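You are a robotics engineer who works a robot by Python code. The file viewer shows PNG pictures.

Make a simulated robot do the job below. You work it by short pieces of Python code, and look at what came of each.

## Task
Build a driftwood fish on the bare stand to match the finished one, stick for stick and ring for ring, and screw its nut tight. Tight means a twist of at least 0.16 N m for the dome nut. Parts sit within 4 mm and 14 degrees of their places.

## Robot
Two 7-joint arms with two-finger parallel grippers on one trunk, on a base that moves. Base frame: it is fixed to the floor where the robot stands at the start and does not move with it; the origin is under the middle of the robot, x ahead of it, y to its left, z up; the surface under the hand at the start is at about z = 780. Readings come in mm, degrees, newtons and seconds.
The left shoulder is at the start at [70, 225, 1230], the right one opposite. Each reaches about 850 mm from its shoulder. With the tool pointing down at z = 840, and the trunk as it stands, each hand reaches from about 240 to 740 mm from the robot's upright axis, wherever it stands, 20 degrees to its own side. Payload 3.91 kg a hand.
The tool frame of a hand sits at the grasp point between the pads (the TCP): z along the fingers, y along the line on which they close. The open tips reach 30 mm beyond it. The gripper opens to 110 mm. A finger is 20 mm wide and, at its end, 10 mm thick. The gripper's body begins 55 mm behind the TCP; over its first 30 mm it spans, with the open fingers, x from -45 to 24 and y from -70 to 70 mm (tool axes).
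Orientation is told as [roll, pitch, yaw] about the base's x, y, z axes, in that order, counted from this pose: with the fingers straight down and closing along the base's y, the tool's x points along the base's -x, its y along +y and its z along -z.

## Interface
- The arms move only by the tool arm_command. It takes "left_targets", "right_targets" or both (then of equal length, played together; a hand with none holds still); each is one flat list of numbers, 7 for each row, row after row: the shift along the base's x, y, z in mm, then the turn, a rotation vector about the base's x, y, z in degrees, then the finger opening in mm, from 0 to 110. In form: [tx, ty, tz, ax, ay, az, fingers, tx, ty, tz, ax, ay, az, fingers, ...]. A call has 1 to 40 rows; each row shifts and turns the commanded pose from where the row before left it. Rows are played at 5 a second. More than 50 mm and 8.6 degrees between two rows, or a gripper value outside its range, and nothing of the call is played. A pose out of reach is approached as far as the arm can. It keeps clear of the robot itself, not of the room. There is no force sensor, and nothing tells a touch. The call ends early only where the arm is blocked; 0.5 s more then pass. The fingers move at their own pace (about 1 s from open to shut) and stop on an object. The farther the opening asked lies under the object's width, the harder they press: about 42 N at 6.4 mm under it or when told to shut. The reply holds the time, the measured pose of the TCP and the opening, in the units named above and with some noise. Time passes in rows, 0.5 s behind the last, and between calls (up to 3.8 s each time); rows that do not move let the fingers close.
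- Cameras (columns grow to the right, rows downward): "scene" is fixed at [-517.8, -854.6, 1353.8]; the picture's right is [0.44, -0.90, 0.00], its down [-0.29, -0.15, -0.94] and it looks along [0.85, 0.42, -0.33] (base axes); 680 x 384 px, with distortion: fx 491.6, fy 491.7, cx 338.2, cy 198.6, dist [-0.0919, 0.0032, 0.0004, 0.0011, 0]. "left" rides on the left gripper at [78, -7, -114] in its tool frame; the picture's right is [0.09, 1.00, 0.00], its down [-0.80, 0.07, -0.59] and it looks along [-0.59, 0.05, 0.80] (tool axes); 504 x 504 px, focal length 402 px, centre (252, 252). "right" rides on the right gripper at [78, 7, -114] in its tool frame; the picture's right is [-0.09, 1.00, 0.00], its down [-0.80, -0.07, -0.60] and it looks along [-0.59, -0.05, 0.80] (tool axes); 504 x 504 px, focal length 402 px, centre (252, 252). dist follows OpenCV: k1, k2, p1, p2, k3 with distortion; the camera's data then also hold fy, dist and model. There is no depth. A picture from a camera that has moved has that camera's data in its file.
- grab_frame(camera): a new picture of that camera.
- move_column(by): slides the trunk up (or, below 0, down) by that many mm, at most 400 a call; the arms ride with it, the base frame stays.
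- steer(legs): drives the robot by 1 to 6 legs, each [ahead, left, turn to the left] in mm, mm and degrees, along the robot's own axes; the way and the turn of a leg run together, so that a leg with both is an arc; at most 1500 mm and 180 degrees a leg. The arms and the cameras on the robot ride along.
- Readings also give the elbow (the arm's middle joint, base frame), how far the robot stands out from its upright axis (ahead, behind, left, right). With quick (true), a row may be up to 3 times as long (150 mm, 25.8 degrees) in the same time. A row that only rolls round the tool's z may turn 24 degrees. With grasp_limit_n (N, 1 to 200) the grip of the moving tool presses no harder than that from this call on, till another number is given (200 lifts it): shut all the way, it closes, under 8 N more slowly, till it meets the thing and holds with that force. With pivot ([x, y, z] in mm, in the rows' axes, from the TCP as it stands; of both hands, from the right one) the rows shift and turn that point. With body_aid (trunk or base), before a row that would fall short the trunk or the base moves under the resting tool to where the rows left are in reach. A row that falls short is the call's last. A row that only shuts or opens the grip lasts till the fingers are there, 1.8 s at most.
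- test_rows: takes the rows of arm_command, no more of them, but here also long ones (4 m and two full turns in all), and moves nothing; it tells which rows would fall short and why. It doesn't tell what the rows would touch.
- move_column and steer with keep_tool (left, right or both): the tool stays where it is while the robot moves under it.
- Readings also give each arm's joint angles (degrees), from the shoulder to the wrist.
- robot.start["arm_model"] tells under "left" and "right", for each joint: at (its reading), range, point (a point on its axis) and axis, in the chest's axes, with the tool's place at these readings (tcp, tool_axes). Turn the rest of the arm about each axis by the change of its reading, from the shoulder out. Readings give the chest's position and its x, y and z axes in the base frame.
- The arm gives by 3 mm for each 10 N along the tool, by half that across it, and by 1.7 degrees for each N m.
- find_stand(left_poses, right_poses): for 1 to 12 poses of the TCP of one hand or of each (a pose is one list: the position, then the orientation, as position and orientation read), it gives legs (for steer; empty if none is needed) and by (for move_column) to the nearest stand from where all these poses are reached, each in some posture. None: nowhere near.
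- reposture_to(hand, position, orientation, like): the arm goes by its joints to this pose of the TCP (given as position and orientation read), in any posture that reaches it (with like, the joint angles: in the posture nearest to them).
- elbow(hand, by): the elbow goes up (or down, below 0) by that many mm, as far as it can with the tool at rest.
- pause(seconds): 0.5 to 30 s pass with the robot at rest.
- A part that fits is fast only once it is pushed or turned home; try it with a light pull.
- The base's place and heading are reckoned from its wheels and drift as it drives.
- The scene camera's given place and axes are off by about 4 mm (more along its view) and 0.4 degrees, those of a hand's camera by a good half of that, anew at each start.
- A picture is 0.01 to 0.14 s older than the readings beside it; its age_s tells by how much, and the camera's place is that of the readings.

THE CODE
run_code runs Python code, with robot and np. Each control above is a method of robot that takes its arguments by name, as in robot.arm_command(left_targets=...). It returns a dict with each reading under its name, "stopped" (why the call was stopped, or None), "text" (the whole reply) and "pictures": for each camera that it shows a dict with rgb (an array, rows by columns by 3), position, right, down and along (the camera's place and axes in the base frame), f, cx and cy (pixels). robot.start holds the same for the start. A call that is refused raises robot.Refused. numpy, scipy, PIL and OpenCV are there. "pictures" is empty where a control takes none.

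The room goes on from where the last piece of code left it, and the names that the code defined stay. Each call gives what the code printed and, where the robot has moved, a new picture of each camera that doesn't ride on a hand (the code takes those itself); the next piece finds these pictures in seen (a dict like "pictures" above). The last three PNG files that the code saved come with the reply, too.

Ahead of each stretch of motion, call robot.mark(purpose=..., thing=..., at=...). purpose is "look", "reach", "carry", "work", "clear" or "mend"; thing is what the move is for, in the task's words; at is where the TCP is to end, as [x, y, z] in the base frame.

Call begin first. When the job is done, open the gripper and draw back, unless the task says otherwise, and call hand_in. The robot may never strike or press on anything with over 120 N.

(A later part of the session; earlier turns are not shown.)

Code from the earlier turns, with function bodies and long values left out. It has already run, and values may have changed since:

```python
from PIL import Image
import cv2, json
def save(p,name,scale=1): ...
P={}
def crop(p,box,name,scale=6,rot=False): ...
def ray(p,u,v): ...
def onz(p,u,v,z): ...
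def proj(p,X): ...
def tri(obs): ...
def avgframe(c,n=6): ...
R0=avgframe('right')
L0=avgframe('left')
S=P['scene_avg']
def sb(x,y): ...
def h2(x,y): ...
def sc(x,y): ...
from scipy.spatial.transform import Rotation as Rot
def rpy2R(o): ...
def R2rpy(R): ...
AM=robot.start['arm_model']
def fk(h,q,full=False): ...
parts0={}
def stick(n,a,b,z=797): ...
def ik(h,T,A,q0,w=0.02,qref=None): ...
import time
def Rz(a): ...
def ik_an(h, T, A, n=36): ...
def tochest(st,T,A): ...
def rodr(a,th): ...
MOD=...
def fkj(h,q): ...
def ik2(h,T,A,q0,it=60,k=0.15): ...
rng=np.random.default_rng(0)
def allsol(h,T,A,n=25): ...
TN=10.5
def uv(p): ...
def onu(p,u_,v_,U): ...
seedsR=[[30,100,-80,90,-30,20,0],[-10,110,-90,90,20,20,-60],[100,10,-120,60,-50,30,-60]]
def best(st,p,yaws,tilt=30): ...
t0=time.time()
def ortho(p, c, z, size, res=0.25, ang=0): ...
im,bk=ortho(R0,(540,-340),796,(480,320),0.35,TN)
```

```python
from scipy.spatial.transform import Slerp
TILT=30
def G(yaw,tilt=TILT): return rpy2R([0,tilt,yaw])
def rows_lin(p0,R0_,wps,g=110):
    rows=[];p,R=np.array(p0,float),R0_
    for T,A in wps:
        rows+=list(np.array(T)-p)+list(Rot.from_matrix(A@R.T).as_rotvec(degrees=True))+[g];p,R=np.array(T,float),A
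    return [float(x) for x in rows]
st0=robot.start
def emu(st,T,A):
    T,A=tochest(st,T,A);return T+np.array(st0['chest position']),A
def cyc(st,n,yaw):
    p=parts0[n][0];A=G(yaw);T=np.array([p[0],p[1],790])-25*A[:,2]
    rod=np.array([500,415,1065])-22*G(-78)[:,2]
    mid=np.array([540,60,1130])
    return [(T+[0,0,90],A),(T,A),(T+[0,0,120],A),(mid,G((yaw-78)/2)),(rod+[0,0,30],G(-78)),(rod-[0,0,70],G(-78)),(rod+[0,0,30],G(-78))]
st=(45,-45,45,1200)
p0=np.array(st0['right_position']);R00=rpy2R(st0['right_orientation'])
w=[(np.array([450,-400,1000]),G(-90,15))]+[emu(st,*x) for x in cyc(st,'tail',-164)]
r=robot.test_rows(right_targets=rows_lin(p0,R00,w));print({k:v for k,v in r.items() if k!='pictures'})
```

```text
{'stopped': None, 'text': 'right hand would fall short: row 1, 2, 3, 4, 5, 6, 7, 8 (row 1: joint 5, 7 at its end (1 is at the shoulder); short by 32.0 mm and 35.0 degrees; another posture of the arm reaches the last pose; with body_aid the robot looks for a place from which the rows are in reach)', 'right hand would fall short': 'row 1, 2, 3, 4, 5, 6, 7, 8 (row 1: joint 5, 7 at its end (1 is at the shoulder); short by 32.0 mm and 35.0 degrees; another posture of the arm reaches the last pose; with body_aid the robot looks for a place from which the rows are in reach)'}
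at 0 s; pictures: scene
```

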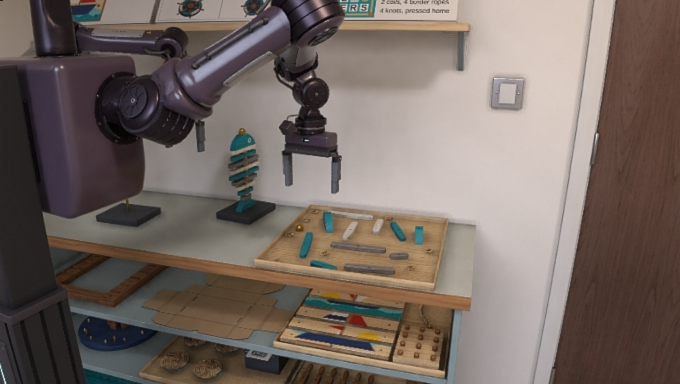

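```python
def cyc(st,n,yaw):
    p=parts0[n][0];A=G(yaw);T=np.array([p[0],p[1],790])-25*A[:,2]
    rod=np.array([500,415,1065])-22*G(282)[:,2]
    mid=np.array([540,60,1130])
    return [(T+[0,0,90],A),(T,A),(T+[0,0,120],A),(mid,G((yaw+282)/2)),(rod+[0,0,30],G(282)),(rod-[0,0,60],G(282))]
YAW=dict(tail=196,grey_S=298,teal_S=270,white_S=193,grey_M=284,teal_L=203,white_L=279,grey_L=282,teal_M=214,white_M=191,head=213,nut=270,ring0=270,ring1=270,ring2=270,ring3=265,ring4=250,ring5=200,ring6=200,ring7=200)
def tst(st,n,yaw):
    w=[(np.array([430,-380,1000]),G(80,10)),(np.array([430,-400,1000]),G(150,25))]+[emu(st,*x) for x in cyc(st,n,yaw)]
    r=robot.test_rows(right_targets=rows_lin(p0,R00,w));return r['text']
for st in [(45,-45,45,1200)]:
    for n,y in YAW.items(): print(n,y,tst(st,n,y)[:230])
```

```text
tail 196 right hand would fall short: row 7, 8 (row 7: joint 1, 2 at its end (1 is at the shoulder); short by 75.0 mm and 9.0 degrees; another posture of the arm reaches the last pose; with body_aid the robot looks for a place from which t
grey_S 298 right hand would fall short: row 7, 8 (row 7: joint 1, 2 at its end (1 is at the shoulder); short by 74.0 mm and 2.0 degrees; another posture of the arm reaches the last pose; with body_aid the robot looks for a place from which t
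teal_S 270 right hand would fall short: row 6, 7, 8 (row 6: joint 2, 5 at its end (1 is at the shoulder); short by 368.0 mm and 5.0 degrees; another posture of the arm reaches the last pose; with body_aid the robot looks for a place from whi
white_S 193 right hand would fall short: row 7, 8 (row 7: joint 1, 2 at its end (1 is at the shoulder); short by 74.0 mm and 9.0 degrees; another posture of the arm reaches the last pose; with body_aid the robot looks for a place from which t
grey_M 284 right hand would fall short: row 6, 7, 8 (row 6: joint 2, 5 at its end (1 is at the shoulder); short by 374.0 mm and 1.0 degrees; another posture of the arm reaches the last pose; with body_aid the robot looks for a place from whi
teal_L 203 right hand would fall short: row 6, 7 (row 6: joint 2, 4 at its end (1 is at the shoulder); short by 352.0 mm and 40.0 degrees; another posture of the arm reaches the last pose; with body_aid the robot looks for a place from which
white_L 279 right hand would fall short: row 4, 5, 7, 8 (row 4: joint 1 at its end (1 is at the shoulder); short by 50.0 mm and 0.0 degrees; another posture of the arm reaches the last pose; with body_aid the robot looks for a place from whic
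grey_L 282 right hand would fall short: row 7, 8 (row 7: joint 1, 2 at its end (1 is at the shoulder); short by 76.0 mm and 0.0 degrees; another posture of the arm reaches the last pose; with body_aid the robot looks for a place from which t
teal_M 214 right hand would fall short: row 7, 8 (row 7: joint 1, 2 at its end (1 is at the shoulder); short by 75.0 mm and 7.0 degrees; another posture of the arm reaches the last pose; with body_aid the robot looks for a place from which t
white_M 191 right hand would fall short: row 7, 8 (row 7: joint 1, 2 at its end (1 is at the shoulder); short by 74.0 mm and 9.0 degrees; another posture of the arm reaches the last pose; with body_aid the robot looks for a place from which t
head 213 right hand would fall short: row 7, 8 (row 7: joint 1, 2 at its end (1 is at the shoulder); short by 73.0 mm and 7.0 degrees; another posture of the arm reaches the last pose; with body_aid the robot looks for a place from which t
nut 270 right hand would fall short: row 7, 8 (row 7: joint 1, 2 at its end (1 is at the shoulder); short by 75.0 mm and 1.0 degrees; another posture of the arm reaches the last pose; with body_aid the robot looks for a place from which t
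ring0 270 right hand would fall short: row 4, 7, 8 (row 4: joint 1 at its end (1 is at the shoulder); short by 6.0 mm and 0.0 degrees; another posture of the arm reaches the last pose; with body_aid the robot looks for a place from which th
ring1 270 right hand would fall short: row 7, 8 (row 7: joint 1, 2 at its end (1 is at the shoulder); short by 75.0 mm and 1.0 degrees; another posture of the arm reaches the last pose; with body_aid the robot looks for a place from which t
ring2 270 right hand would fall short: row 7, 8 (row 7: joint 1, 2 at its end (1 is at the shoulder); short by 74.0 mm and 1.0 degrees; another posture of the arm reaches the last pose; with body_aid the robot looks for a place from which t
ring3 265 right hand would fall short: row 5, 6, 7, 8 (row 5: joint 2, 4 at its end (1 is at the shoulder); short by 5.0 mm and 0.0 degrees; another posture of the arm reaches the last pose; with body_aid the robot looks for a place from wh
ring4 250 right hand would fall short: row 6, 7, 8 (row 6: joint 2 at its end (1 is at the shoulder); short by 366.0 mm and 14.0 degrees; another posture of the arm reaches the last pose; with body_aid the robot looks for a place from which
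ring5 200 right hand would fall short: row 7, 8 (row 7: joint 1, 2 at its end (1 is at the shoulder); short by 74.0 mm and 9.0 degrees; another posture of the arm reaches the last pose; with body_aid the robot looks for a place from which t
ring6 200 right hand would fall short: row 6, 7, 8 (row 6: joint 2, 5 at its end (1 is at the shoulder); short by 422.0 mm and 27.0 degrees; another posture of the arm reaches the last pose; with body_aid the robot looks for a place from wh
ring7 200 right hand would fall short: row 6, 7, 8 (row 6: joint 2, 5 at its end (1 is at the shoulder); short by 408.0 mm and 27.0 degrees; another posture of the arm reaches the last pose; with body_aid the robot looks for a place from wh
at 0 s; pictures: scene
```

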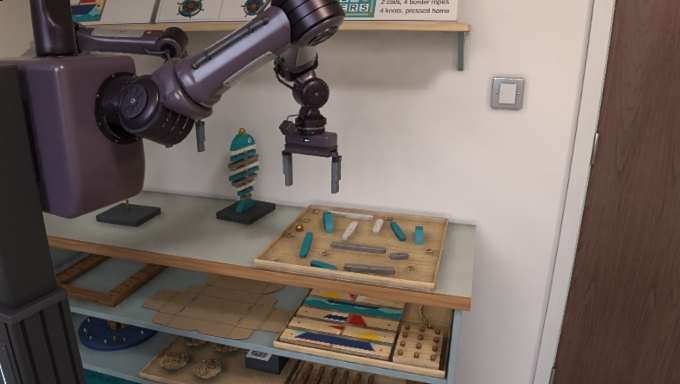

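```python
def follow(st,q,poses,h='right',n=6):
    out=[];worst=99
    for T,A in poses:
        T,A=tochest(st,T,A);t,a,*_=fkj(h,q);rv=Rot.from_matrix(A@a.T).as_rotvec()
        for i in range(1,n+1):
            q,e,m=ik2(h,t+(T-t)*i/n,Rot.from_rotvec(rv*i/n).as_matrix()@a,q,it=8,k=0.05)
            worst=min(worst,m if e<3 else -e)
        out.append(q.copy())
    return worst,out
YAW=dict(tail=196,grey_S=298,teal_S=270,white_S=193,grey_M=284,teal_L=203,white_L=279,grey_L=282,teal_M=214,white_M=191,head=213,nut=250,ring0=240,ring1=240,ring2=250,ring3=280,ring4=250,ring5=200,ring6=200,ring7=200)
t0=time.time()
for st in [(45,-45,45,1300),(55,-70,45,1250),(60,-40,30,1280)]:
    print(st)
    c=cyc(st,'tail',196);T,A=tochest(st,*c[4]);qr,e,m=ik2('right',T,A,[45,0,-10,80,10,-80,130]);print('rod',qr.round(),e,m)
    for n,y in YAW.items():
        c=cyc(st,n,y);w,qs=follow(st,qr,[c[3],c[2],c[1]])
        print('  ',n,round(w),qs[-1].round(), (fkj('right',qs[-1])[3][3]).round())
print(time.time()-t0)
```

```text
(45, -45, 45, 1300)
rod [  43.  -23.   -1.   78.   21. -102.  118.] 2.6438137909697774 0.0
   tail -46 [ 25.  39. 113.  45.  20. -67.  77.] [ 152. -426. -204.]
   grey_S -205 [ -2.  56. 100.   8.  -2. -94.  14.] [  56. -484. -151.]
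   teal_S -157 [  13.   -2.  109.   95.    4. -115.   24.] [ 129. -230. -293.]
   white_S -43 [ 36.  16. 100.  69.  24. -66.  83.] [ 229. -326. -230.]
   grey_M -188 [   3.   20.  108.   67.   -2. -114.   19.] [  73. -343. -275.]
   teal_L -54 [ 55.  -7. 124. 111.  54. -74.  18.] [ 307. -206. -178.]
   white_L -270 [ 63.  66.  48.   2. -46. -84.  87.] [ 169. -504.  -36.]
   grey_L -178 [  13.   21.   97.   65.   -2. -110.   32.] [ 124. -348. -267.]
   teal_M -67 [ 27.  34. 105.  49.  20. -76.  66.] [ 170. -406. -215.]
   white_M -41 [ 41.  -0. 104.  90.  29. -67.  75.] [ 261. -242. -227.]
   head -66 [ 37.  -4.  93.  86.  28. -74.  70.] [ 248. -223. -238.]
   nut -122 [ 26. -10.  83.  91.  25. -94.  50.] [ 199. -193. -267.]
   ring0 -106 [ 36.   8.  77.  61.  17. -77.  74.] [ 243. -285. -234.]
   ring1 -106 [ 32.  -4.  81.  81.  23. -84.  64.] [ 228. -224. -253.]
   ring2 -122 [ 24. -16.  83.  99.  33. -96.  42.] [ 187. -159. -267.]
   ring3 -174 [  13.  -23.   94.  110.   13. -112.   20.] [ 127. -125. -277.]
   ring4 -122 [  21.   -4.  106.   96.   13. -107.   39.] [ 169. -224. -282.]
   ring5 -50 [ 34.  33.  94.  39.  16. -59.  93.] [ 200. -405. -198.]
   ring6 -50 [ 16.  41. 123.  46.  23. -75.  63.] [ 116. -433. -209.]
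   ring7 -50 [ 16.  28. 128.  70.  31. -89.  48.] [ 125. -380. -250.]
(55, -70, 45, 1250)
rod [  51.  -23.   -3.   72.   25. -104.  118.] 14.049683043715337 0.0
   tail -102 [ 28.  29. 103.  64.  23. -78.  80.] [ 179. -389. -224.]
   grey_S -248 [   4.   37.   98.   50.   -7. -115.   20.] [  81. -419. -228.]
   teal_S -230 [  16.   -7.  109.  108.    1. -115.   28.] [ 144. -206. -289.]
   white_S -100 [ 33.   9.  91.  83.  26. -75.  91.] [ 225. -289. -246.]
   grey_M -281 [   6.   15.  107.   83.   -3. -115.   20.] [  90. -318. -284.]
   teal_L -109 [ 48. -17. 108. 120.  76. -79.  13.] [ 279. -154. -199.]
   white_L -218 [ 36.  36.  72.  32.  -2. -95.  58.] [ 206. -417. -182.]
   grey_L -222 [  15.   15.   95.   80.   -3. -115.   35.] [ 140. -320. -274.]
   teal_M -120 [ 28.  24.  98.  68.  18. -87.  75.] [ 187. -366. -235.]
   white_M -99 [ 34.  -8.  91. 101.  32. -74.  86.] [ 236. -200. -246.]
   head -119 [ 31. -10.  81.  98.  29. -81.  80.] [ 224. -190. -253.]
   nut -171 [  23.  -15.   76.  103.   21. -100.   60.] [ 186. -166. -269.]
   ring0 -155 [ 34.   2.  70.  74.  16. -85.  81.] [ 239. -255. -243.]
   ring1 -155 [ 28.  -9.  72.  92.  22. -91.  72.] [ 214. -198. -260.]
   ring2 -171 [  19.  -22.   75.  110.   29. -101.   53.] [ 166. -131. -267.]
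   ring3 -219 [   7.  -23.   84.  122.   20. -115.   22.] [ 104. -125. -281.]
   ring4 -171 [  23.   -9.  104.  109.    9. -113.   44.] [ 177. -196. -277.]
   ring5 -106 [ 35.  24.  86.  59.  20. -70.  95.] [ 220. -362. -217.]
   ring6 -106 [ 20.  32. 114.  67.  20. -87.  71.] [ 143. -396. -233.]
   ring7 -106 [ 18.  20. 122.  86.  22. -99.  60.] [ 142. -345. -264.]
(60, -40, 30, 1280)
rod [ 47. -23.  -8.  66.  19. -99. 120.] 155.74348367036998 0.0
   tail -48 [ 37.  23.  90.  55.  22. -70.  80.] [ 226. -360. -214.]
   grey_S -179 [  18.   37.   76.   39.   -6. -108.   22.] [ 143. -419. -214.]
   teal_S -151 [  13.  -12.   88.  102.    7. -115.   28.] [ 134. -182. -289.]
   white_S -46 [ 37.   2.  80.  74.  24. -67.  92.] [ 249. -253. -236.]
   grey_M -197 [  11.   12.   88.   78.   -2. -115.   23.] [ 123. -305. -283.]
   teal_L -71 [ 65. -22. 119. 115.  53. -66.  16.] [ 319. -125. -127.]
   white_L -1346 [145.  25.  -3.   2.  84.  31.  88.] [ 205. -349.  236.]
   grey_L -155 [  20.   11.   77.   72.   -2. -113.   37.] [ 170. -302. -270.]
   teal_M -63 [ 36.  19.  84.  58.  21. -78.  71.] [ 231. -339. -222.]
   white_M -45 [ 34. -16.  80.  93.  26. -67.  91.] [ 233. -161. -241.]
   head -62 [ 32. -16.  70.  88.  25. -73.  82.] [ 227. -158. -244.]
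   nut -108 [ 22. -18.  60.  93.  28. -93.  55.] [ 186. -149. -264.]
   ring0 -94 [ 38.  -2.  59.  60.  16. -76.  81.] [ 261. -229. -228.]
   ring1 -94 [ 30. -13.  61.  81.  23. -83.  71.] [ 224. -172. -249.]
   ring2 -108 [ 17. -23.  58. 101.  36. -94.  47.] [ 161. -123. -266.]
   ring3 -152 [  -5.  -23.   54.  113.   39. -114.   15.] [  51. -122. -282.]
   ring4 -108 [  19.  -14.   83.  102.   18. -107.   42.] [ 163. -169. -278.]
   ring5 -51 [ 42.  19.  74.  45.  17. -60.  98.] [ 257. -338. -201.]
   ring6 -51 [ 31.  26.  98.  59.  26. -79.  66.] [ 199. -374. -223.]
   ring7 -51 [ 26.  15. 105.  82.  32. -92.  52.] [ 185. -318. -259.]
4.924803733825684
at 0 s; pictures: none, as the robot has not moved
```

```python
def cyc(st,n,yaw):
    p=parts0[n][0];A=G(yaw);T=np.array([p[0],p[1],790])-25*A[:,2]
    rod=np.array([500,415,1065])-22*G(282)[:,2]
    mid=np.array([640,60,1135])
    q=np.array([0.5*(p[0]+660),0.5*(p[1]-150),1010])
    return [(T+[0,0,80],A),(T,A),(q,G((yaw+230)/2,25)),(mid,G(240,35)),(rod+[0,0,30],G(282)),(rod-[0,0,50],G(282))]
for st in [(45,-60,55,1300),(45,-90,60,1300),(30,-60,55,1340)]:
    print(st)
    c=cyc(st,'tail',196);T,A=tochest(st,*c[4]);qr,e,m=ik2('right',T,A,[45,0,-10,80,10,-80,130]);print('rod',qr.round(),e,m)
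    w,qs=follow(st,qr,[c[3]]);print('mid',w,qs[0].round());qm=qs[0]
    for n,y in list(YAW.items())+[('grey_S',118),('grey_M',104),('grey_L',102),('teal_S',90),('white_L',99)]:
        c=cyc(st,n,y);w,qs=follow(st,qm,[c[2],c[0],c[1]])
        print('  ',n,y,round(w),qs[0].round(),qs[-1].round())
```

```text
(45, -60, 55, 1300)
rod [  40.  -15.    2.   86.   25. -105.  116.] 3.4702984644193355e-06 7.793572330844622
mid -30.524039895956662 [  18.    3.   33.  127.   29. -115.  119.]
   tail 196 -18 [  15.   19.   88.  101.   23. -112.   93.] [ 11.  42. 128.  43.  12. -69.  83.]
   grey_S 298 -130 [  18.   21.   98.  101.   -0. -115.   56.] [ -11.   46.  113.   26.    1. -102.   10.]
   teal_S 270 -115 [  18.    0.   95.  126.    8. -115.   65.] [  12.    2.  123.   93.   -0. -115.   24.]
   white_S 193 -5 [  14.   12.   77.  107.   28. -110.   99.] [ 30.  22. 111.  70.  19. -69.  86.]
   grey_M 284 -137 [  17.   12.  101.  115.    3. -115.   57.] [  -4.   22.  122.   64.   -4. -114.   17.]
   teal_L 203 -5 [   4.   -7.   71.  130.   34. -114.   97.] [ 49.  -3. 129. 112.  43. -81.  33.]
   white_L 279 -1185 [  25.   18.   77.   94.    7. -115.   77.] [   1.  147.  114.    2.  -84.   -2. -119.]
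   grey_L 282 -103 [  20.   12.   92.  111.    3. -115.   66.] [   7.   24.  111.   63.   -5. -111.   32.]
   teal_M 214 -23 [  17.   17.   85.  102.   20. -114.   89.] [ 16.  38. 120.  49.  13. -78.  72.]
   white_M 191 0 [  10.    5.   73.  116.   31. -111.  102.] [ 38.   7. 113.  91.  24. -70.  78.]
   head 213 -3 [  13.    5.   69.  114.   28. -112.   98.] [ 35.   2. 103.  88.  23. -77.  72.]
   nut 250 -28 [  16.   -0.   72.  119.   18. -115.   87.] [ 27.  -5.  97.  94.  14. -96.  55.]
   ring0 240 -5 [  19.    9.   65.  105.   24. -113.   93.] [ 33.  13.  88.  65.  15. -80.  74.]
   ring1 240 -10 [  16.    4.   67.  113.   23. -115.   92.] [ 31.   1.  92.  83.  18. -87.  66.]
   ring2 250 -32 [  14.   -4.   72.  124.   19. -115.   87.] [ 27. -12. 100. 101.  18. -97.  49.]
   ring3 280 -104 [  16.   -9.   85.  133.   11. -115.   67.] [  21.  -18.  115.  110.   -1. -113.   24.]
   ring4 250 -70 [  17.   -1.   88.  124.   13. -115.   77.] [  21.    3.  121.   95.    6. -108.   40.]
   ring5 200 -4 [  18.   19.   76.   97.   26. -107.   98.] [ 25.  38. 107.  41.  12. -62.  95.]
   ring6 200 -34 [  15.   18.   95.  105.   18. -115.   88.] [  1.  43. 140.  44.  12. -76.  72.]
   ring7 200 -48 [  14.   10.  100.  116.   17. -115.   84.] [  6.  31. 144.  67.  20. -90.  56.]
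   grey_S 118 1 [  -2.    3.   78.  122.   41. -104.  125.] [ 30.  13. 117.  88.  37. -44. 132.]
   grey_M 104 1 [ -11.   -6.   72.  133.   47. -103.  134.] [ 25.  -6. 114. 104.  40. -48. 151.]
   grey_L 102 -178 [ -14.    2.   61.  128.   45. -101.  149.] [  7.  -4.  74.  92.  66. -53. 172.]
   teal_S 90 -412 [-28.  -7.  53. 141.  48. -99. 161.] [-22. -16.  48. 109.  82. -66. 172.]
   white_L 99 -49 [  -6.   20.   46.  109.   48. -100.  162.] [ 53.  31.  95.  29.  63.   3. 172.]
(45, -90, 60, 1300)
rod [  42.  -13.    6.   84.   24. -104.  117.] 3.7091367193112042e-06 10.350764736939944
mid -26.13938462187753 [  17.    5.   35.  128.   30. -115.  121.]
   tail 196 -18 [  13.   18.   92.  103.   24. -112.   93.] [ 10.  41. 132.  48.  14. -70.  82.]
   grey_S 298 -132 [  16.   21.  102.  104.   -0. -115.   56.] [-21.  47. 125.  19.  -3. -98.  14.]
   teal_S 270 -114 [  18.   -0.   99.  128.    9. -115.   65.] [  13.    2.  128.   95.    1. -115.   23.]
   white_S 193 -4 [  12.   12.   81.  109.   29. -110.  100.] [ 29.  22. 115.  73.  20. -69.  86.]
   grey_M 284 -138 [  17.   12.  105.  117.    3. -115.   58.] [  -4.   19.  126.   67.   -2. -115.   16.]
   teal_L 203 -4 [   3.   -8.   73.  132.   36. -114.   98.] [ 52.   1. 133. 113.  44. -80.  30.]
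   white_L 279 -96 [  24.   18.   81.   96.    8. -115.   78.] [ 16.  64.  97.   2.   0. -74.  51.]
   grey_L 282 -103 [  20.   12.   96.  113.    4. -115.   67.] [   6.   22.  116.   66.   -4. -111.   31.]
   teal_M 214 -22 [  16.   16.   89.  104.   20. -114.   90.] [ 15.  37. 124.  53.  14. -79.  71.]
   white_M 191 0 [   9.    5.   76.  118.   32. -110.  103.] [ 39.   8. 117.  93.  25. -70.  78.]
   head 213 0 [  11.    5.   72.  116.   30. -112.   99.] [ 36.   3. 107.  90.  24. -77.  71.]
   nut 250 -26 [  15.   -1.   75.  120.   19. -115.   88.] [ 28.  -5. 101.  95.  16. -96.  55.]
   ring0 240 -4 [  18.    9.   68.  106.   24. -112.   94.] [ 32.  14.  92.  67.  15. -80.  73.]
   ring1 240 -9 [  15.    4.   70.  114.   24. -115.   93.] [ 31.   2.  96.  85.  19. -86.  65.]
   ring2 250 -29 [  13.   -4.   75.  125.   20. -115.   87.] [ 29. -12. 104. 103.  20. -97.  48.]
   ring3 280 -99 [  16.  -10.   88.  134.   12. -115.   68.] [  23.  -18.  120.  111.   -0. -112.   24.]
   ring4 250 -68 [  17.   -1.   92.  126.   14. -115.   77.] [  21.    2.  125.   97.    7. -108.   39.]
   ring5 200 -4 [  16.   18.   80.   99.   27. -108.   99.] [ 23.  37. 112.  46.  13. -63.  94.]
   ring6 200 -33 [  13.   17.   99.  107.   19. -115.   88.] [  0.  41. 145.  49.  14. -78.  71.]
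   ring7 200 -47 [  13.    9.  104.  118.   19. -115.   84.] [  5.  30. 147.  70.  22. -91.  53.]
   grey_S 118 1 [  -4.    1.   81.  124.   42. -104.  126.] [ 28.  13. 120.  90.  37. -45. 133.]
   grey_M 104 1 [ -13.   -8.   74.  135.   48. -102.  135.] [ 26.  -7. 117. 106.  40. -48. 152.]
   grey_L 102 -206 [ -16.    0.   63.  129.   46. -101.  151.] [  7.  -4.  77.  93.  67. -53. 172.]
   teal_S 90 -454 [-30.  -9.  54. 142.  50. -98. 164.] [-40.   4.  24. 106.  84. -86. 172.]
   white_L 99 -75 [ -10.   20.   49.  110.   49. -100.  163.] [ 51.  32.  97.  32.  63.   1. 172.]
(30, -60, 55, 1340)
rod [  38.  -17.    8.   83.   19. -100.  116.] 2.8076792267825183e-06 6.2116074509141725
mid 1.735507255518911 [  17.   -1.   35.  123.   32. -113.  112.]
   tail 196 0 [  16.   18.   87.   95.   30. -105.   86.] [ -1.  49. 136.  19.   4. -56.  90.]
   grey_S 298 -461 [  17.   20.   98.   95.    2. -115.   54.] [  -2.   41.  106.   36.   -2. -103.   12.]
   teal_S 270 -64 [  16.   -2.   93.  120.   13. -115.   61.] [  11.    4.  122.   84.    2. -109.   23.]
   white_S 193 2 [  16.   12.   78.  101.   32. -103.   94.] [ 28.  26. 115.  58.  15. -61.  88.]
   grey_M 284 -88 [  16.    9.  100.  109.    5. -115.   55.] [  -6.   25.  122.   52.   -3. -106.   18.]
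   teal_L 203 2 [   7.   -8.   71.  124.   39. -107.   90.] [ 52.   4. 136. 103.  34. -74.  33.]
   white_L 279 -1496 [  24.   18.   76.   88.   15. -114.   71.] [ 39.  43.  67.  99.   2. 115.  58.]
   grey_L 282 -59 [  19.   10.   91.  105.    8. -115.   63.] [   5.   28.  111.   50.   -4. -102.   31.]
   teal_M 214 0 [  17.   17.   84.   96.   28. -108.   82.] [ 10.  44. 126.  30.   9. -67.  74.]
   white_M 191 2 [  13.    4.   74.  110.   35. -104.   96.] [ 39.  11. 118.  81.  20. -64.  78.]
   head 213 2 [  15.    4.   70.  108.   32. -105.   92.] [ 37.   7. 108.  78.  21. -70.  69.]
   nut 250 0 [  14.   -0.   70.  112.   28. -113.   79.] [ 28.  -1.  99.  83.  21. -90.  47.]
   ring0 240 2 [  21.    8.   66.   98.   27. -106.   88.] [ 33.  19.  92.  51.  13. -72.  72.]
   ring1 240 2 [  17.    4.   68.  106.   28. -109.   86.] [ 32.   6.  96.  72.  19. -79.  61.]
   ring2 250 0 [  12.   -4.   70.  117.   29. -114.   78.] [ 28.  -8. 101.  91.  25. -91.  40.]
   ring3 280 -54 [  14.  -11.   83.  126.   17. -115.   63.] [  18.  -16.  112.  101.    5. -107.   22.]
   ring4 250 -28 [  15.   -2.   86.  118.   21. -115.   70.] [  19.    5.  119.   86.   14. -102.   34.]
   ring5 200 2 [  20.   18.   77.   90.   29. -101.   93.] [ 12.  54. 111.   5.   0. -43. 108.]
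   ring6 200 -9 [  14.   17.   93.   98.   28. -110.   80.] [-10.  46. 147.  22.   4. -64.  79.]
   ring7 200 -15 [  12.    9.   97.  109.   29. -114.   76.] [  4.  35. 147.  56.  21. -82.  52.]
   grey_S 118 4 [  3.   2.  78. 116.  46. -96. 118.] [ 30.  16. 121.  78.  31. -38. 134.]
   grey_M 104 4 [ -5.  -7.  72. 127.  52. -95. 125.] [ 35.   3. 125.  95.  32. -37. 143.]
   grey_L 102 0 [ -8.   0.  61. 121.  51. -94. 140.] [ 18.  -2.  87.  83.  55. -41. 171.]
   teal_S 90 -377 [-22.  -8.  52. 134.  56. -92. 151.] [ 19. -22.  93. 103.  56. -39. 172.]
   white_L 99 -35 [ -0.  17.  46. 102.  53. -92. 152.] [ 52.  42. 147.  15.  34.  42. 139.]
at 0 s; pictures: none, as the robot has not moved
```

```python
def cyc(st,n,yaw,mid=(640,60,1135)):
    p=parts0[n][0];A=G(yaw);T=np.array([p[0],p[1],790])-25*A[:,2]
    rod=np.array([500,415,1065])-22*G(282)[:,2]
    q=np.array([0.4*p[0]+0.6*690,0.5*(p[1]-150),1010])
    return [(T+[0,0,80],A),(T,A),(q,G((yaw+230)/2,25)),(np.array(mid,float),G(240,30)),(rod+[0,0,25],G(282)),(rod-[0,0,50],G(282))]
import re
def short(t):
    m=re.search(r'short: (.*?)degrees',t);return m.group(1).replace('(1 is at the shoulder)','') if m else 'ok'
def tst(st,n,yaw):
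    w=[(np.array([430,-380,1000]),G(80,10)),(np.array([400,-480,980]),G(150,25))]+[emu(st,*x) for x in cyc(st,n,yaw)]
    r=robot.test_rows(right_targets=rows_lin(p0,R00,w));return short(r['text'])
for st in [(45,-70,60,1200),(45,-50,70,1200),(45,-50,70,1130)]:
    print(st)
    for n,y in YAW.items(): print('  ',n,y,tst(st,n,y))
```

```text
(45, -70, 60, 1200)
   tail 196 row 6, 7, 8 (row 6: joint 2, 5 at its end ; short by 322.0 mm and 21.0 
   grey_S 298 row 4 (row 4: joint 3, 7 at its end ; short by 51.0 mm and 0.0 
   teal_S 270 row 6, 7, 8 (row 6: joint 2, 5 at its end ; short by 309.0 mm and 11.0 
   white_S 193 ok
   grey_M 284 row 6, 7, 8 (row 6: joint 2, 5 at its end ; short by 306.0 mm and 14.0 
   teal_L 203 row 5, 6, 7, 8 (row 5: joint 2 at its end ; short by 88.0 mm and 6.0 
   white_L 279 ok
   grey_L 282 row 6, 7, 8 (row 6: joint 2, 5 at its end ; short by 287.0 mm and 14.0 
   teal_M 214 ok
   white_M 191 ok
   head 213 ok
   nut 250 ok
   ring0 240 ok
   ring1 240 ok
   ring2 250 ok
   ring3 280 row 5, 6, 7, 8 (row 5: joint 2, 5 at its end ; short by 53.0 mm and 5.0 
   ring4 250 row 6, 7, 8 (row 6: joint 2, 5 at its end ; short by 309.0 mm and 5.0 
   ring5 200 ok
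   ring6 200 row 6, 7, 8 (row 6: joint 2, 5 at its end ; short by 324.0 mm and 19.0 
   ring7 200 row 3, 4, 6, 7, 8 (row 3: joint 2, 3 at its end ; short by 7.0 mm and 0.0 
(45, -50, 70, 1200)
   tail 196 row 6, 7, 8 (row 6: joint 2, 5 at its end ; short by 224.0 mm and 15.0 
   grey_S 298 row 3, 4, 5, 6, 7, 8 (row 3: joint 3, 7 at its end ; short by 58.0 mm and 7.0 
   teal_S 270 row 3, 4, 5, 6, 7, 8 (row 3: joint 2 at its end ; short by 349.0 mm and 33.0 
   white_S 193 row 6, 7, 8 (row 6: joint 2, 5 at its end ; short by 223.0 mm and 19.0 
   grey_M 284 row 3, 4, 5, 6, 7, 8 (row 3: joint 2 at its end ; short by 436.0 mm and 44.0 
   teal_L 203 row 6, 7, 8 (row 6: joint 2, 5 at its end ; short by 236.0 mm and 20.0 
   white_L 279 row 4 (row 4: joint 3 at its end ; short by 43.0 mm and 0.0 
   grey_L 282 row 6, 7, 8 (row 6: joint 2, 5 at its end ; short by 210.0 mm and 11.0 
   teal_M 214 row 6, 7, 8 (row 6: joint 2, 5 at its end ; short by 216.0 mm and 10.0 
   white_M 191 row 6, 7, 8 (row 6: joint 2, 5 at its end ; short by 227.0 mm and 21.0 
   head 213 row 6, 7, 8 (row 6: joint 2, 5 at its end ; short by 217.0 mm and 15.0 
   nut 250 row 6, 7, 8 (row 6: joint 2, 5 at its end ; short by 204.0 mm and 4.0 
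   ring0 240 row 6, 7, 8 (row 6: joint 2, 5 at its end ; short by 197.0 mm and 5.0 
   ring1 240 row 6, 7, 8 (row 6: joint 2, 5 at its end ; short by 202.0 mm and 6.0 
   ring2 250 row 6, 7, 8 (row 6: joint 2, 5 at its end ; short by 208.0 mm and 4.0 
   ring3 280 row 3, 6, 7, 8 (row 3: joint 2, 4 at its end ; short by 232.0 mm and 33.0 
   ring4 250 row 4, 6, 7, 8 (row 4: joint 2, 3 at its end ; short by 21.0 mm and 0.0 
   ring5 200 row 6, 7, 8 (row 6: joint 2, 5 at its end ; short by 215.0 mm and 16.0 
   ring6 200 row 6, 7, 8 (row 6: joint 2, 5 at its end ; short by 230.0 mm and 13.0 
   ring7 200 row 3, 4, 5, 6, 7, 8 (row 3: joint 2 at its end ; short by 497.0 mm and 15.0 
(45, -50, 70, 1130)
   tail 196 row 3, 4, 6, 7, 8 (row 3: joint 2 at its end ; short by 411.0 mm and 15.0 
   grey_S 298 row 3, 4, 5, 6 (row 3: joint 2 at its end ; short by 452.0 mm and 54.0 
   teal_S 270 row 3, 4, 5, 6 (row 3: joint 2 at its end ; short by 363.0 mm and 34.0 
   white_S 193 row 3, 6, 7, 8 (row 3: joint 2 at its end ; short by 254.0 mm and 13.0 
   grey_M 284 row 3, 4, 5, 6 (row 3: joint 2 at its end ; short by 453.0 mm and 46.0 
   teal_L 203 row 3, 4, 5, 6 (row 3: joint 2, 4 at its end ; short by 220.0 mm and 10.0 
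   white_L 279 row 6, 7, 8 (row 6: joint 2, 5 at its end ; short by 222.0 mm and 11.0 
   grey_L 282 row 3, 4, 5, 6 (row 3: joint 2 at its end ; short by 340.0 mm and 39.0 
   teal_M 214 row 3, 6, 7, 8 (row 3: joint 2 at its end ; short by 346.0 mm and 5.0 
   white_M 191 row 3, 4, 5, 6 (row 3: joint 2 at its end ; short by 225.0 mm and 15.0 
   head 213 row 3, 4, 6, 7, 8 (row 3: joint 2 at its end ; short by 132.0 mm and 3.0 
   nut 250 row 3, 4, 5 (row 3: joint 2 at its end ; short by 127.0 mm and 12.0 
   ring0 240 ok
   ring1 240 row 6, 7, 8 (row 6: joint 2, 5 at its end ; short by 244.0 mm and 7.0 
   ring2 250 row 3, 4, 5, 6 (row 3: joint 2 at its end ; short by 145.0 mm and 14.0 
   ring3 280 row 3, 4, 5, 6 (row 3: joint 2, 4 at its end ; short by 258.0 mm and 36.0 
   ring4 250 row 3, 4, 5, 6 (row 3: joint 2 at its end ; short by 308.0 mm and 19.0 
   ring5 200 row 6, 7, 8 (row 6: joint 2, 5 at its end ; short by 259.0 mm and 19.0 
   ring6 200 row 3, 4, 5, 6 (row 3: joint 2 at its end ; short by 492.0 mm and 15.0 
   ring7 200 row 3, 4, 5, 6 (row 3: joint 2 at its end ; short by 508.0 mm and 15.0
at 0 s; pictures: scene
```

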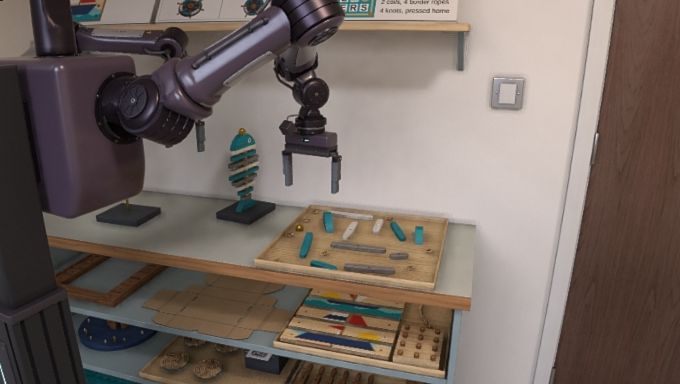

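```python
def full(st,n,yaw,via,mid):
    p=parts0[n][0];A=G(yaw);T=np.array([p[0],p[1],790])-25*A[:,2]
    rod=np.array([500,415,1065])-22*G(282)[:,2]
    out=[(rod+[0,0,25],G(282)),(np.array(mid,float),G(240,30)),(np.array(via,float),G((yaw+230)/2,20)),(T+[0,0,70],A),(T,A)]
    return out+out[::-1][1:]
def tst2(st,n,yaw,via,mid):
    w=[(np.array([450,-330,1030]),G(100,10))]+[emu(st,*x) for x in full(st,n,yaw,via,mid)]
    r=robot.test_rows(right_targets=rows_lin(p0,R00,w));return short(r['text'])
t0=time.time()
for st in [(45,-40,55,1200),(45,-40,55,1260)]:
    print(st)
    for n,y in YAW.items():
        print('  ',n,y,[tst2(st,n,y,via,mid)[:44] for via,mid in [((720,-170,1010),(680,60,1130)),((640,-130,900),(520,100,980))]])
print(time.time()-t0)
```

```text
(45, -40, 55, 1200)
   tail 196 ['ok', 'ok']
   grey_S 298 ['row 6, 7 (row 6: joint 3, 7 at its end ; sho', 'row 5, 6, 7, 8 (row 5: joint 1, 5 at its end']
   teal_S 270 ['ok', 'row 5, 6, 7, 8 (row 5: joint 1, 5 at its end']
   white_S 193 ['ok', 'ok']
   grey_M 284 ['ok', 'row 5, 6, 7, 8 (row 5: joint 1, 5 at its end']
   teal_L 203 ['ok', 'ok']
   white_L 279 ['row 6 (row 6: joint 1 at its end ; short by ', 'row 5, 6, 7, 8 (row 5: joint 1, 7 at its end']
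   grey_L 282 ['ok', 'row 5, 6, 7, 8 (row 5: joint 1, 5 at its end']
   teal_M 214 ['ok', 'ok']
   white_M 191 ['ok', 'ok']
   head 213 ['ok', 'ok']
   nut 250 ['ok', 'ok']
   ring0 240 ['ok', 'ok']
   ring1 240 ['ok', 'ok']
   ring2 250 ['ok', 'ok']
   ring3 280 ['ok', 'row 5, 6, 7, 8 (row 5: joint 1, 5 at its end']
   ring4 250 ['ok', 'row 5, 7, 8 (row 5: joint 1, 5 at its end ; ']
   ring5 200 ['ok', 'ok']
   ring6 200 ['ok', 'ok']
   ring7 200 ['row 5, 6, 7, 8 (row 5: joint 2 at its end ; ', 'ok']
(45, -40, 55, 1260)
   tail 196 ['ok', 'ok']
   grey_S 298 ['row 4, 5, 6, 7, 8, 9 (row 4: joint 1, 5 at i', 'row 5, 6, 7, 8 (row 5: joint 1, 5, 7 at its ']
   teal_S 270 ['row 4, 5, 6, 7, 8, 9 (row 4: joint 1, 5 at i', 'row 5, 6, 7, 8 (row 5: joint 1, 5, 7 at its ']
   white_S 193 ['ok', 'ok']
   grey_M 284 ['row 4, 5, 6, 7, 8, 9 (row 4: joint 1, 5 at i', 'row 5, 6, 7, 8 (row 5: joint 1, 5, 7 at its ']
   teal_L 203 ['ok', 'ok']
   white_L 279 ['row 4, 5, 6, 7 (row 4: joint 1, 5 at its end', 'row 5, 6, 7, 8 (row 5: joint 1 at its end ; ']
   grey_L 282 ['row 4, 5, 6, 7, 8, 9 (row 4: joint 1, 5 at i', 'row 5, 6, 7, 8 (row 5: joint 1, 7 at its end']
   teal_M 214 ['ok', 'ok']
   white_M 191 ['ok', 'ok']
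   head 213 ['ok', 'ok']
   nut 250 ['row 4, 8, 9 (row 4: joint 1, 5 at its end ; ', 'ok']
   ring0 240 ['row 4 (row 4: joint 1, 5 at its end ; short ', 'ok']
   ring1 240 ['row 4 (row 4: joint 1, 5 at its end ; short ', 'ok']
   ring2 250 ['row 4, 8, 9 (row 4: joint 1, 5 at its end ; ', 'ok']
   ring3 280 ['row 4, 5, 6, 7, 8, 9 (row 4: joint 1, 5 at i', 'row 5, 6, 7 (row 5: joint 1, 5, 7 at its end']
   ring4 250 ['row 4, 6, 8, 9 (row 4: joint 1, 5 at its end', 'row 6 (row 6: joint 1, 7 at its end ; short ']
   ring5 200 ['ok', 'ok']
   ring6 200 ['ok', 'ok']
   ring7 200 ['ok', 'ok']
42.86166548728943
at 0 s; pictures: scene
```

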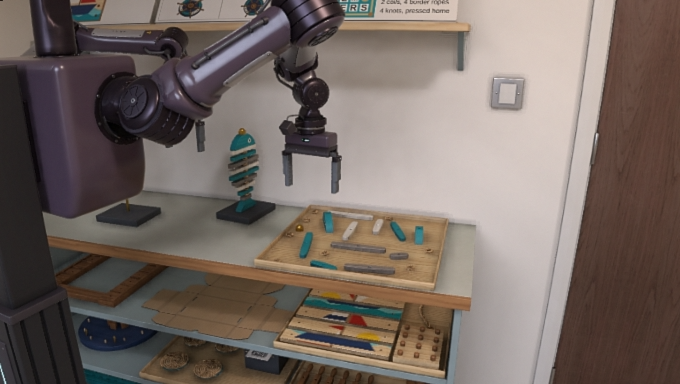

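```python
st=(45,-40,55,1200)
for n,y,via in [('grey_S',118,(700,-200,1000)),('white_L',99,(700,-150,1000)),('ring7',170,(700,-200,1000)),('ring7',230,(700,-200,1000)),('tail',196,(660,-170,1020)),('teal_S',270,(660,-170,1020)),('grey_L',282,(660,-170,1020))]:
    print(n,y,[tst2(st,n,y,via,mid)[:80] for mid in [(680,60,1130),(610,60,1125)]])
for z in (1170,1140):
  for n,y in [('grey_S',298),('white_L',279)]:
    print(z,n,y,tst2((45,-40,55,z),n,y,(720,-170,1010),(680,60,1130)))
# left viewing pose
def Lpose(head,roll,pitch=0):
    z=np.array([np.cos(np.radians(head))*np.cos(np.radians(pitch)),np.sin(np.radians(head))*np.cos(np.radians(pitch)),-np.sin(np.radians(pitch))])
    l=np.array([-np.sin(np.radians(head)),np.cos(np.radians(head)),0]);up=np.cross(z,l)
    x=np.cos(np.radians(roll))*up+np.sin(np.radians(roll))*l   # roll 0: camera on top, 90: on the left, 180: below
    return np.column_stack([x,np.cross(z,x),z])
pl0=np.array(st0['left_position']);Rl0=rpy2R(st0['left_orientation'])
for head,roll,pitch,T in [(24,90,0,(360,341,935)),(24,90,15,(360,341,950)),(-4,-90,0,(345,440,935)),(10,180,24,(320,385,940)),(30,90,10,(370,320,950))]:
    T_,A=emu(st,np.array(T,float),Lpose(head,roll,pitch))
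    print(head,roll,pitch,T_.round(),short(robot.test_rows(left_targets=rows_lin(pl0,Rl0,[(T_,A)]))['text']),[(round(m),q.round().tolist()) for m,q in allsol('left',*tochest(st,T,Lpose(head,roll,pitch)),12)][:2])
```

```text
grey_S 118 ['ok', 'ok']
white_L 99 ['row 6 (row 6: joint 1 at its end ; short by 12.0 mm and 0.0 ', 'row 6 (row 6: joint 1 at its end ; short by 12.0 mm and 0.0 ']
ring7 170 ['row 5, 6, 7, 8 (row 5: joint 2 at its end ; short by 269.0 mm and 23.0 ', 'row 5, 6, 7, 8 (row 5: joint 2 at its end ; short by 271.0 mm and 23.0 ']
ring7 230 ['ok', 'ok']
tail 196 ['ok', 'ok']
teal_S 270 ['row 5, 6, 7, 8 (row 5: joint 2, 5 at its end ; short by 179.0 mm and 13.0 ', 'row 5, 6, 7, 8 (row 5: joint 2, 5 at its end ; short by 179.0 mm and 13.0 ']
grey_L 282 ['ok', 'ok']
1170 grey_S 298 row 6 (row 6: joint 3, 7 at its end ; short by 21.0 mm and 0.0 
1170 white_L 279 ok
1140 grey_S 298 ok
1140 white_L 279 ok
24 90 0 [492. -40. 964.] row 1 (row 1: joint 3, 5 at its end ; short by 7.0 mm and 5.0  [(34, [24.0, 33.0, -77.0, 110.0, 40.0, -17.0, -63.0]), (33, [9.0, 27.0, -59.0, 111.0, 28.0, -12.0, -72.0])]
24 90 15 [492. -40. 980.] row 1 (row 1: joint 3 at its end ; short by 15.0 mm and 10.0  [(26, [50.0, 38.0, -95.0, 118.0, 34.0, -43.0, -43.0]), (14, [-17.0, -9.0, -25.0, 119.0, -6.0, -34.0, -104.0])]
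-4 -90 0 [564.  29. 964.] ok [(48, [18.0, 33.0, -33.0, 94.0, -25.0, 16.0, 124.0]), (31, [35.0, 46.0, -64.0, 95.0, 1.0, 19.0, 141.0])]
10 180 24 [505.  18. 970.] ok [(25, [12.0, 36.0, -33.0, 119.0, -28.0, -29.0, 46.0]), (25, [46.0, 54.0, -75.0, 119.0, -7.0, -25.0, 65.0])]
30 90 10 [480. -60. 980.] ok [(29, [16.0, 23.0, -68.0, 115.0, 41.0, -33.0, -79.0]), (27, [46.0, 28.0, -99.0, 113.0, 57.0, -44.0, -60.0])]
at 0 s; pictures: scene
```

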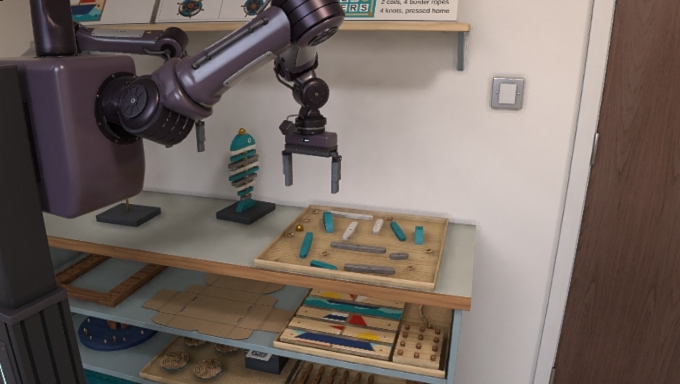

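```python
Y2=dict(YAW);Y2['ring7']=235;Y2['ring6']=215
for st in [(45,-40,55,1160)]:
    print(st)
    for n,y in Y2.items():
        print('  ',n,y,[tst2(st,n,y,via,mid)[:36] for via,mid in [((720,-170,1010),(660,60,1125)),((740,-200,960),(640,60,1125)),((640,-130,900),(520,100,980))]])
```

```text
(45, -40, 55, 1160)
   tail 196 ['ok', 'ok', 'ok']
   grey_S 298 ['row 6 (row 6: joint 3, 7 at its end ', 'row 6 (row 6: joint 3, 7 at its end ', 'row 4, 5, 6, 7, 8, 9 (row 4: joint 1']
   teal_S 270 ['row 5, 6, 7, 8 (row 5: joint 2, 5 at', 'row 5, 6, 7, 8 (row 5: joint 2, 5 at', 'row 4, 5, 6, 7, 8, 9 (row 4: joint 1']
   white_S 193 ['ok', 'ok', 'row 4 (row 4: joint 1, 5 at its end ']
   grey_M 284 ['ok', 'ok', 'row 4, 5, 6, 7, 8, 9 (row 4: joint 1']
   teal_L 203 ['row 5, 6, 7, 8 (row 5: joint 2, 5 at', 'row 5, 6, 7, 8 (row 5: joint 2 at it', 'ok']
   white_L 279 ['ok', 'ok', 'row 4, 5, 6, 7, 8, 9 (row 4: joint 1']
   grey_L 282 ['ok', 'ok', 'row 4, 5, 6, 7, 8, 9 (row 4: joint 1']
   teal_M 214 ['ok', 'ok', 'ok']
   white_M 191 ['ok', 'ok', 'row 4 (row 4: joint 1, 5 at its end ']
   head 213 ['ok', 'ok', 'ok']
   nut 250 ['ok', 'ok', 'row 4, 8 (row 4: joint 1, 5 at its e']
   ring0 240 ['ok', 'ok', 'row 4 (row 4: joint 1, 5 at its end ']
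   ring1 240 ['ok', 'ok', 'row 4 (row 4: joint 1, 5 at its end ']
   ring2 250 ['ok', 'ok', 'row 4, 8 (row 4: joint 1, 5 at its e']
   ring3 280 ['row 5, 6, 7, 8 (row 5: joint 2, 5 at', 'row 5, 6, 7, 8 (row 5: joint 2, 5 at', 'row 4, 5, 6, 7, 8, 9 (row 4: joint 1']
   ring4 250 ['row 5, 6, 7, 8 (row 5: joint 2, 5 at', 'row 5, 6, 7, 8 (row 5: joint 2 at it', 'row 4, 5, 6, 7, 8 (row 4: joint 1, 5']
   ring5 200 ['ok', 'ok', 'ok']
   ring6 215 ['ok', 'ok', 'row 5, 6, 7, 8 (row 5: joint 1, 5 at']
   ring7 235 ['row 5, 6, 7, 8 (row 5: joint 2, 5 at', 'ok', 'row 5, 6, 7, 8 (row 5: joint 1, 5 at']
at 0 s; pictures: scene
```

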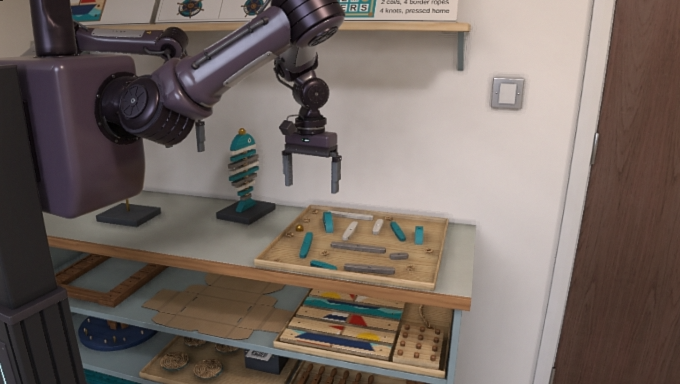

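```python
from scipy.interpolate import PchipInterpolator
LAST={'r':st0};LOG=[]
def s2R(s): return rpy2R(s[3:6])
CMD={'right':np.array(list(st0['right_position'])+[0.2,0.1,0.0,110.])}
def plan(s0,wps,v=44.,w=8.0,acc=0.3,vend=None):
    W=np.array([s0]+[np.array(x,float) for x in wps])
    def cost(a,b): return max(np.linalg.norm(b[:3]-a[:3])/v,np.degrees(Rot.from_matrix(s2R(b)@s2R(a).T).magnitude())/w,abs(b[5]-a[5])/w,1e-4)
    c=np.r_[0,np.cumsum([cost(W[i],W[i+1]) for i in range(len(W)-1)])]
    f=PchipInterpolator(c,W,axis=0)
    tt=np.linspace(0,c[-1],400);D=f(tt)
    Rs=Rot.from_euler('xyz',D[:,3:6],degrees=True)
    ds=np.maximum(np.linalg.norm(np.diff(D[:,:3],axis=0),axis=1)/v,np.degrees((Rs[1:]*Rs[:-1].inv()).magnitude())/w)+1e-9
    s=np.r_[0,np.cumsum(ds)];L=s[-1]
    sm=(s[1:]+s[:-1])/2
    vel=np.minimum(1,np.minimum(np.sqrt(2*acc*sm),np.sqrt(2*(vend or acc)*(L-sm))))
    t=np.r_[0,np.cumsum(ds/np.maximum(vel,1e-6))]
    n=max(1,int(np.ceil(t[-1])))
    out=f(np.interp(np.linspace(0,t[-1],n+1),t,tt));out[-1]=W[-1];out[0]=W[0]
    return out
def torows(D):
    rows=[]
    for a,b in zip(D[:-1],D[1:]):
        rows+=list(b[:3]-a[:3])+list(Rot.from_matrix(s2R(b)@s2R(a).T).as_rotvec(degrees=True))+[float(np.clip(b[6],0,110))]
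    return [float(x) for x in rows]
def meas(h='right',r=None):
    r=r or LAST['r'];o=np.array(r[h+'_orientation'],float)
    if h in CMD: o[2]+=360*np.round((CMD[h][5]-o[2])/360)
    return np.r_[r[h+'_position'],o,r[h+'_gripper_width']]
def report(r,h='right'):
    m=meas(h,r);print('t',r['t'],'stopped',r['stopped'],'| meas',m.round(1),'| err',(m-CMD[h]).round(1)[:6],'| q',np.round(r[h+'_joint angles']),'elbow',np.round(r[h+'_elbow']),'chest z',r['chest position'][2])
def play(D,**kw):
    assert len(D)-1<=40,len(D)
    r=robot.arm_command(right_targets=torows(D),**kw);LAST['r']=r;CMD['right']=D[-1].copy();LOG.append((D[-1].copy(),meas()))
    report(r)
    if 'short' in r['text'] or r['stopped']: print(r['text'])
    return r
def check(D):
    if len(D)>41: D=D[np.unique(np.r_[np.linspace(0,len(D)-1,41).round().astype(int)])]
    return short(robot.test_rows(right_targets=torows(D))['text'])
def go(wps,v=44.,w=8.0,acc=0.3,vend=None,test=True,**kw):
    D=plan(CMD['right'],wps,v,w,acc,vend)
    if test:
        c=check(D)
        if c!='ok': print('NOT PLAYED',c);return None
    return play(D,**kw)
robot.mark(purpose='reach',thing='tail in the tray',at=[725,-345,1020])
r=robot.move_column(by=-35);LAST['r']=r;print(r['text'])
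CMD['right'][2]-=35
st=(45,-40,55,1194.5)
T,A=tochest(st,[725,-345,1020],G(196));T=T+[5.8,-0.4,1194.5];print(T,R2rpy(A))
D=plan(CMD['right'],[[380,-520,1005,0,15,70,110],[*T,0,30,141,110]]);print(len(D),check(D))
if check(D)=='ok': play(D)
P['pre']=avgframe('right',1);save(P['pre'],'a.png',2)
```

```text
t: 1.1
left_position: [495.8, 127.1, 1033.8]
left_orientation: [0.1, 0.1, 0.0]
left_gripper_width: 109.9
left_joint angles: [117.3, 29.5, -108.0, 95.9, -83.8, 22.9, 154.0]
left_elbow: [310.5, 356.2, 1315.6]
right_position: [415.7, -328.4, 1004.6]
right_orientation: [0.2, 0.1, 0.0]
right_gripper_width: 110.0
right_joint angles: [-25.9, 126.3, 23.9, 117.9, -67.7, 24.8, 138.6]
right_elbow: [167.3, -463.5, 1351.2]
trunk travel left (down, up): [-690.0, 250.0]
robot x, y, heading: [-1.3, -2.2, -0.2]
stands out: [545.0, 265.0, 429.0, 545.0]
chest position: [3.6, -1.0, 1197.4]
chest axes: [[1.0, 0.0, -0.0036], [0.0, 1.0, 0.0009], [0.0036, -0.0009, 1.0]]
[ 138.99060321 -732.3642032  1020.        ] [  0.  30. 141.]
23 ok
t 6.3 stopped None | meas [ 1.3690e+02 -7.3120e+02  1.0228e+03 -4.0000e-01  3.0000e+01  1.4050e+02
  1.1000e+02] | err [-2.1  1.2  2.8 -0.4  0.  -0.5] | q [ 40. 147. -88. 102. -18.  25. -67.] elbow [ -83. -407. 1380.] chest z 1194.6
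at 6 s; pictures: scene, a.png
```

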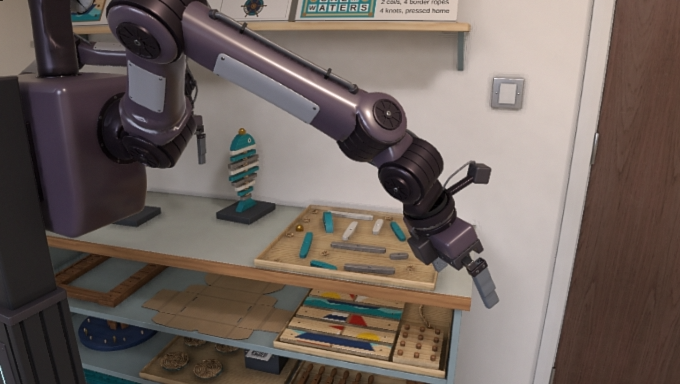

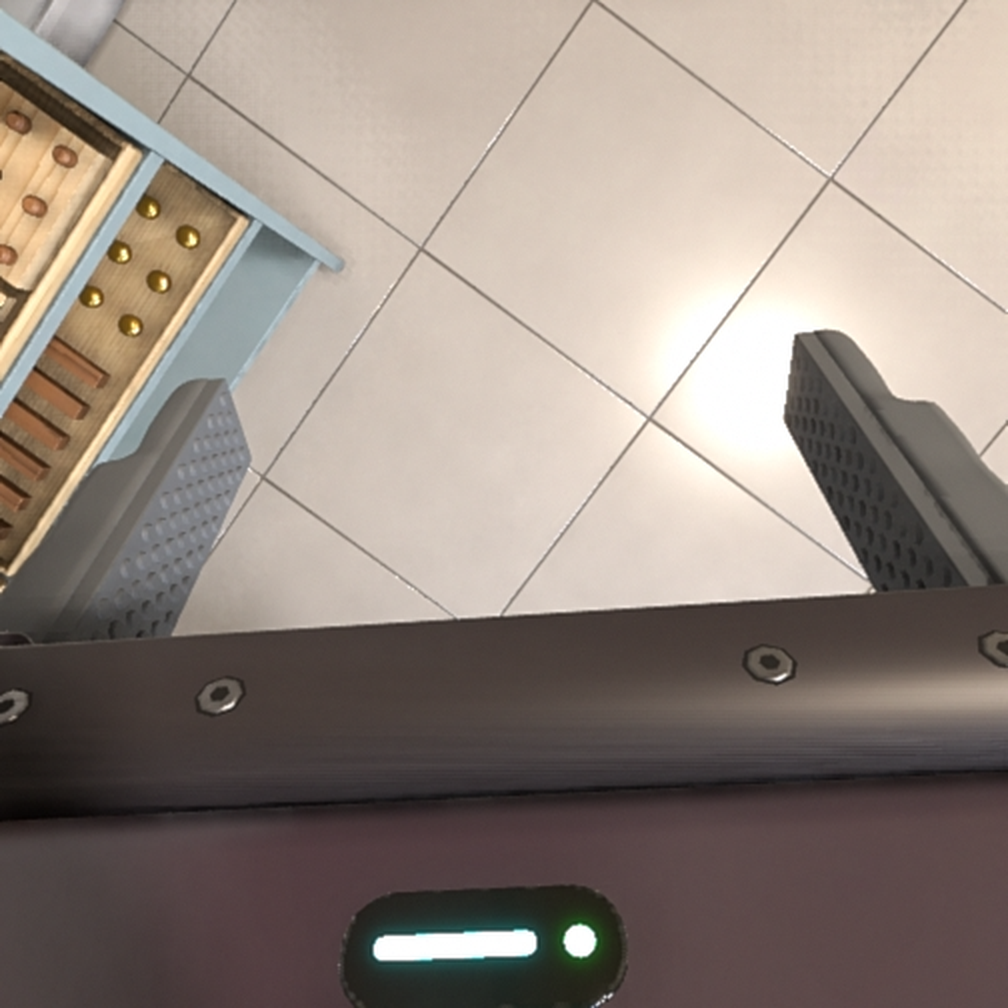

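```python
np.set_printoptions(suppress=True,linewidth=200)
r=robot.steer(legs=[[24,-57,55.2]]);LAST['r']=r;print(r['text'])
P['sv']=avgframe('right',4);save(P['sv'],'a.png',2)
P['l1']=avgframe('left',4);save(P['l1'],'b.png',2)
```

```text
t: 9.5
left_position: [226.5, 440.7, 1033.1]
left_orientation: [0.1, 0.0, 54.8]
left_gripper_width: 109.9
left_joint angles: [117.3, 29.5, -108.1, 95.5, -83.8, 23.1, 153.5]
left_elbow: [-63.6, 422.0, 1314.8]
right_position: [722.1, -347.8, 1022.0]
right_orientation: [-0.4, 29.9, -164.6]
right_gripper_width: 110.0
right_joint angles: [40.4, 146.9, -88.2, 102.2, -18.4, 25.0, -66.7]
right_elbow: [328.9, -340.3, 1379.9]
trunk travel left (down, up): [-690.0, 250.0]
robot x, y, heading: [44.8, -38.2, 54.9]
stands out: [546.0, 265.0, 428.0, 797.0]
chest position: [48.3, -38.3, 1194.9]
chest axes: [[0.5756, 0.8177, -0.0023], [-0.8177, 0.5756, 0.0015], [0.0026, 0.001, 1.0]]
at 10 s; pictures: scene, a.png, b.png
```

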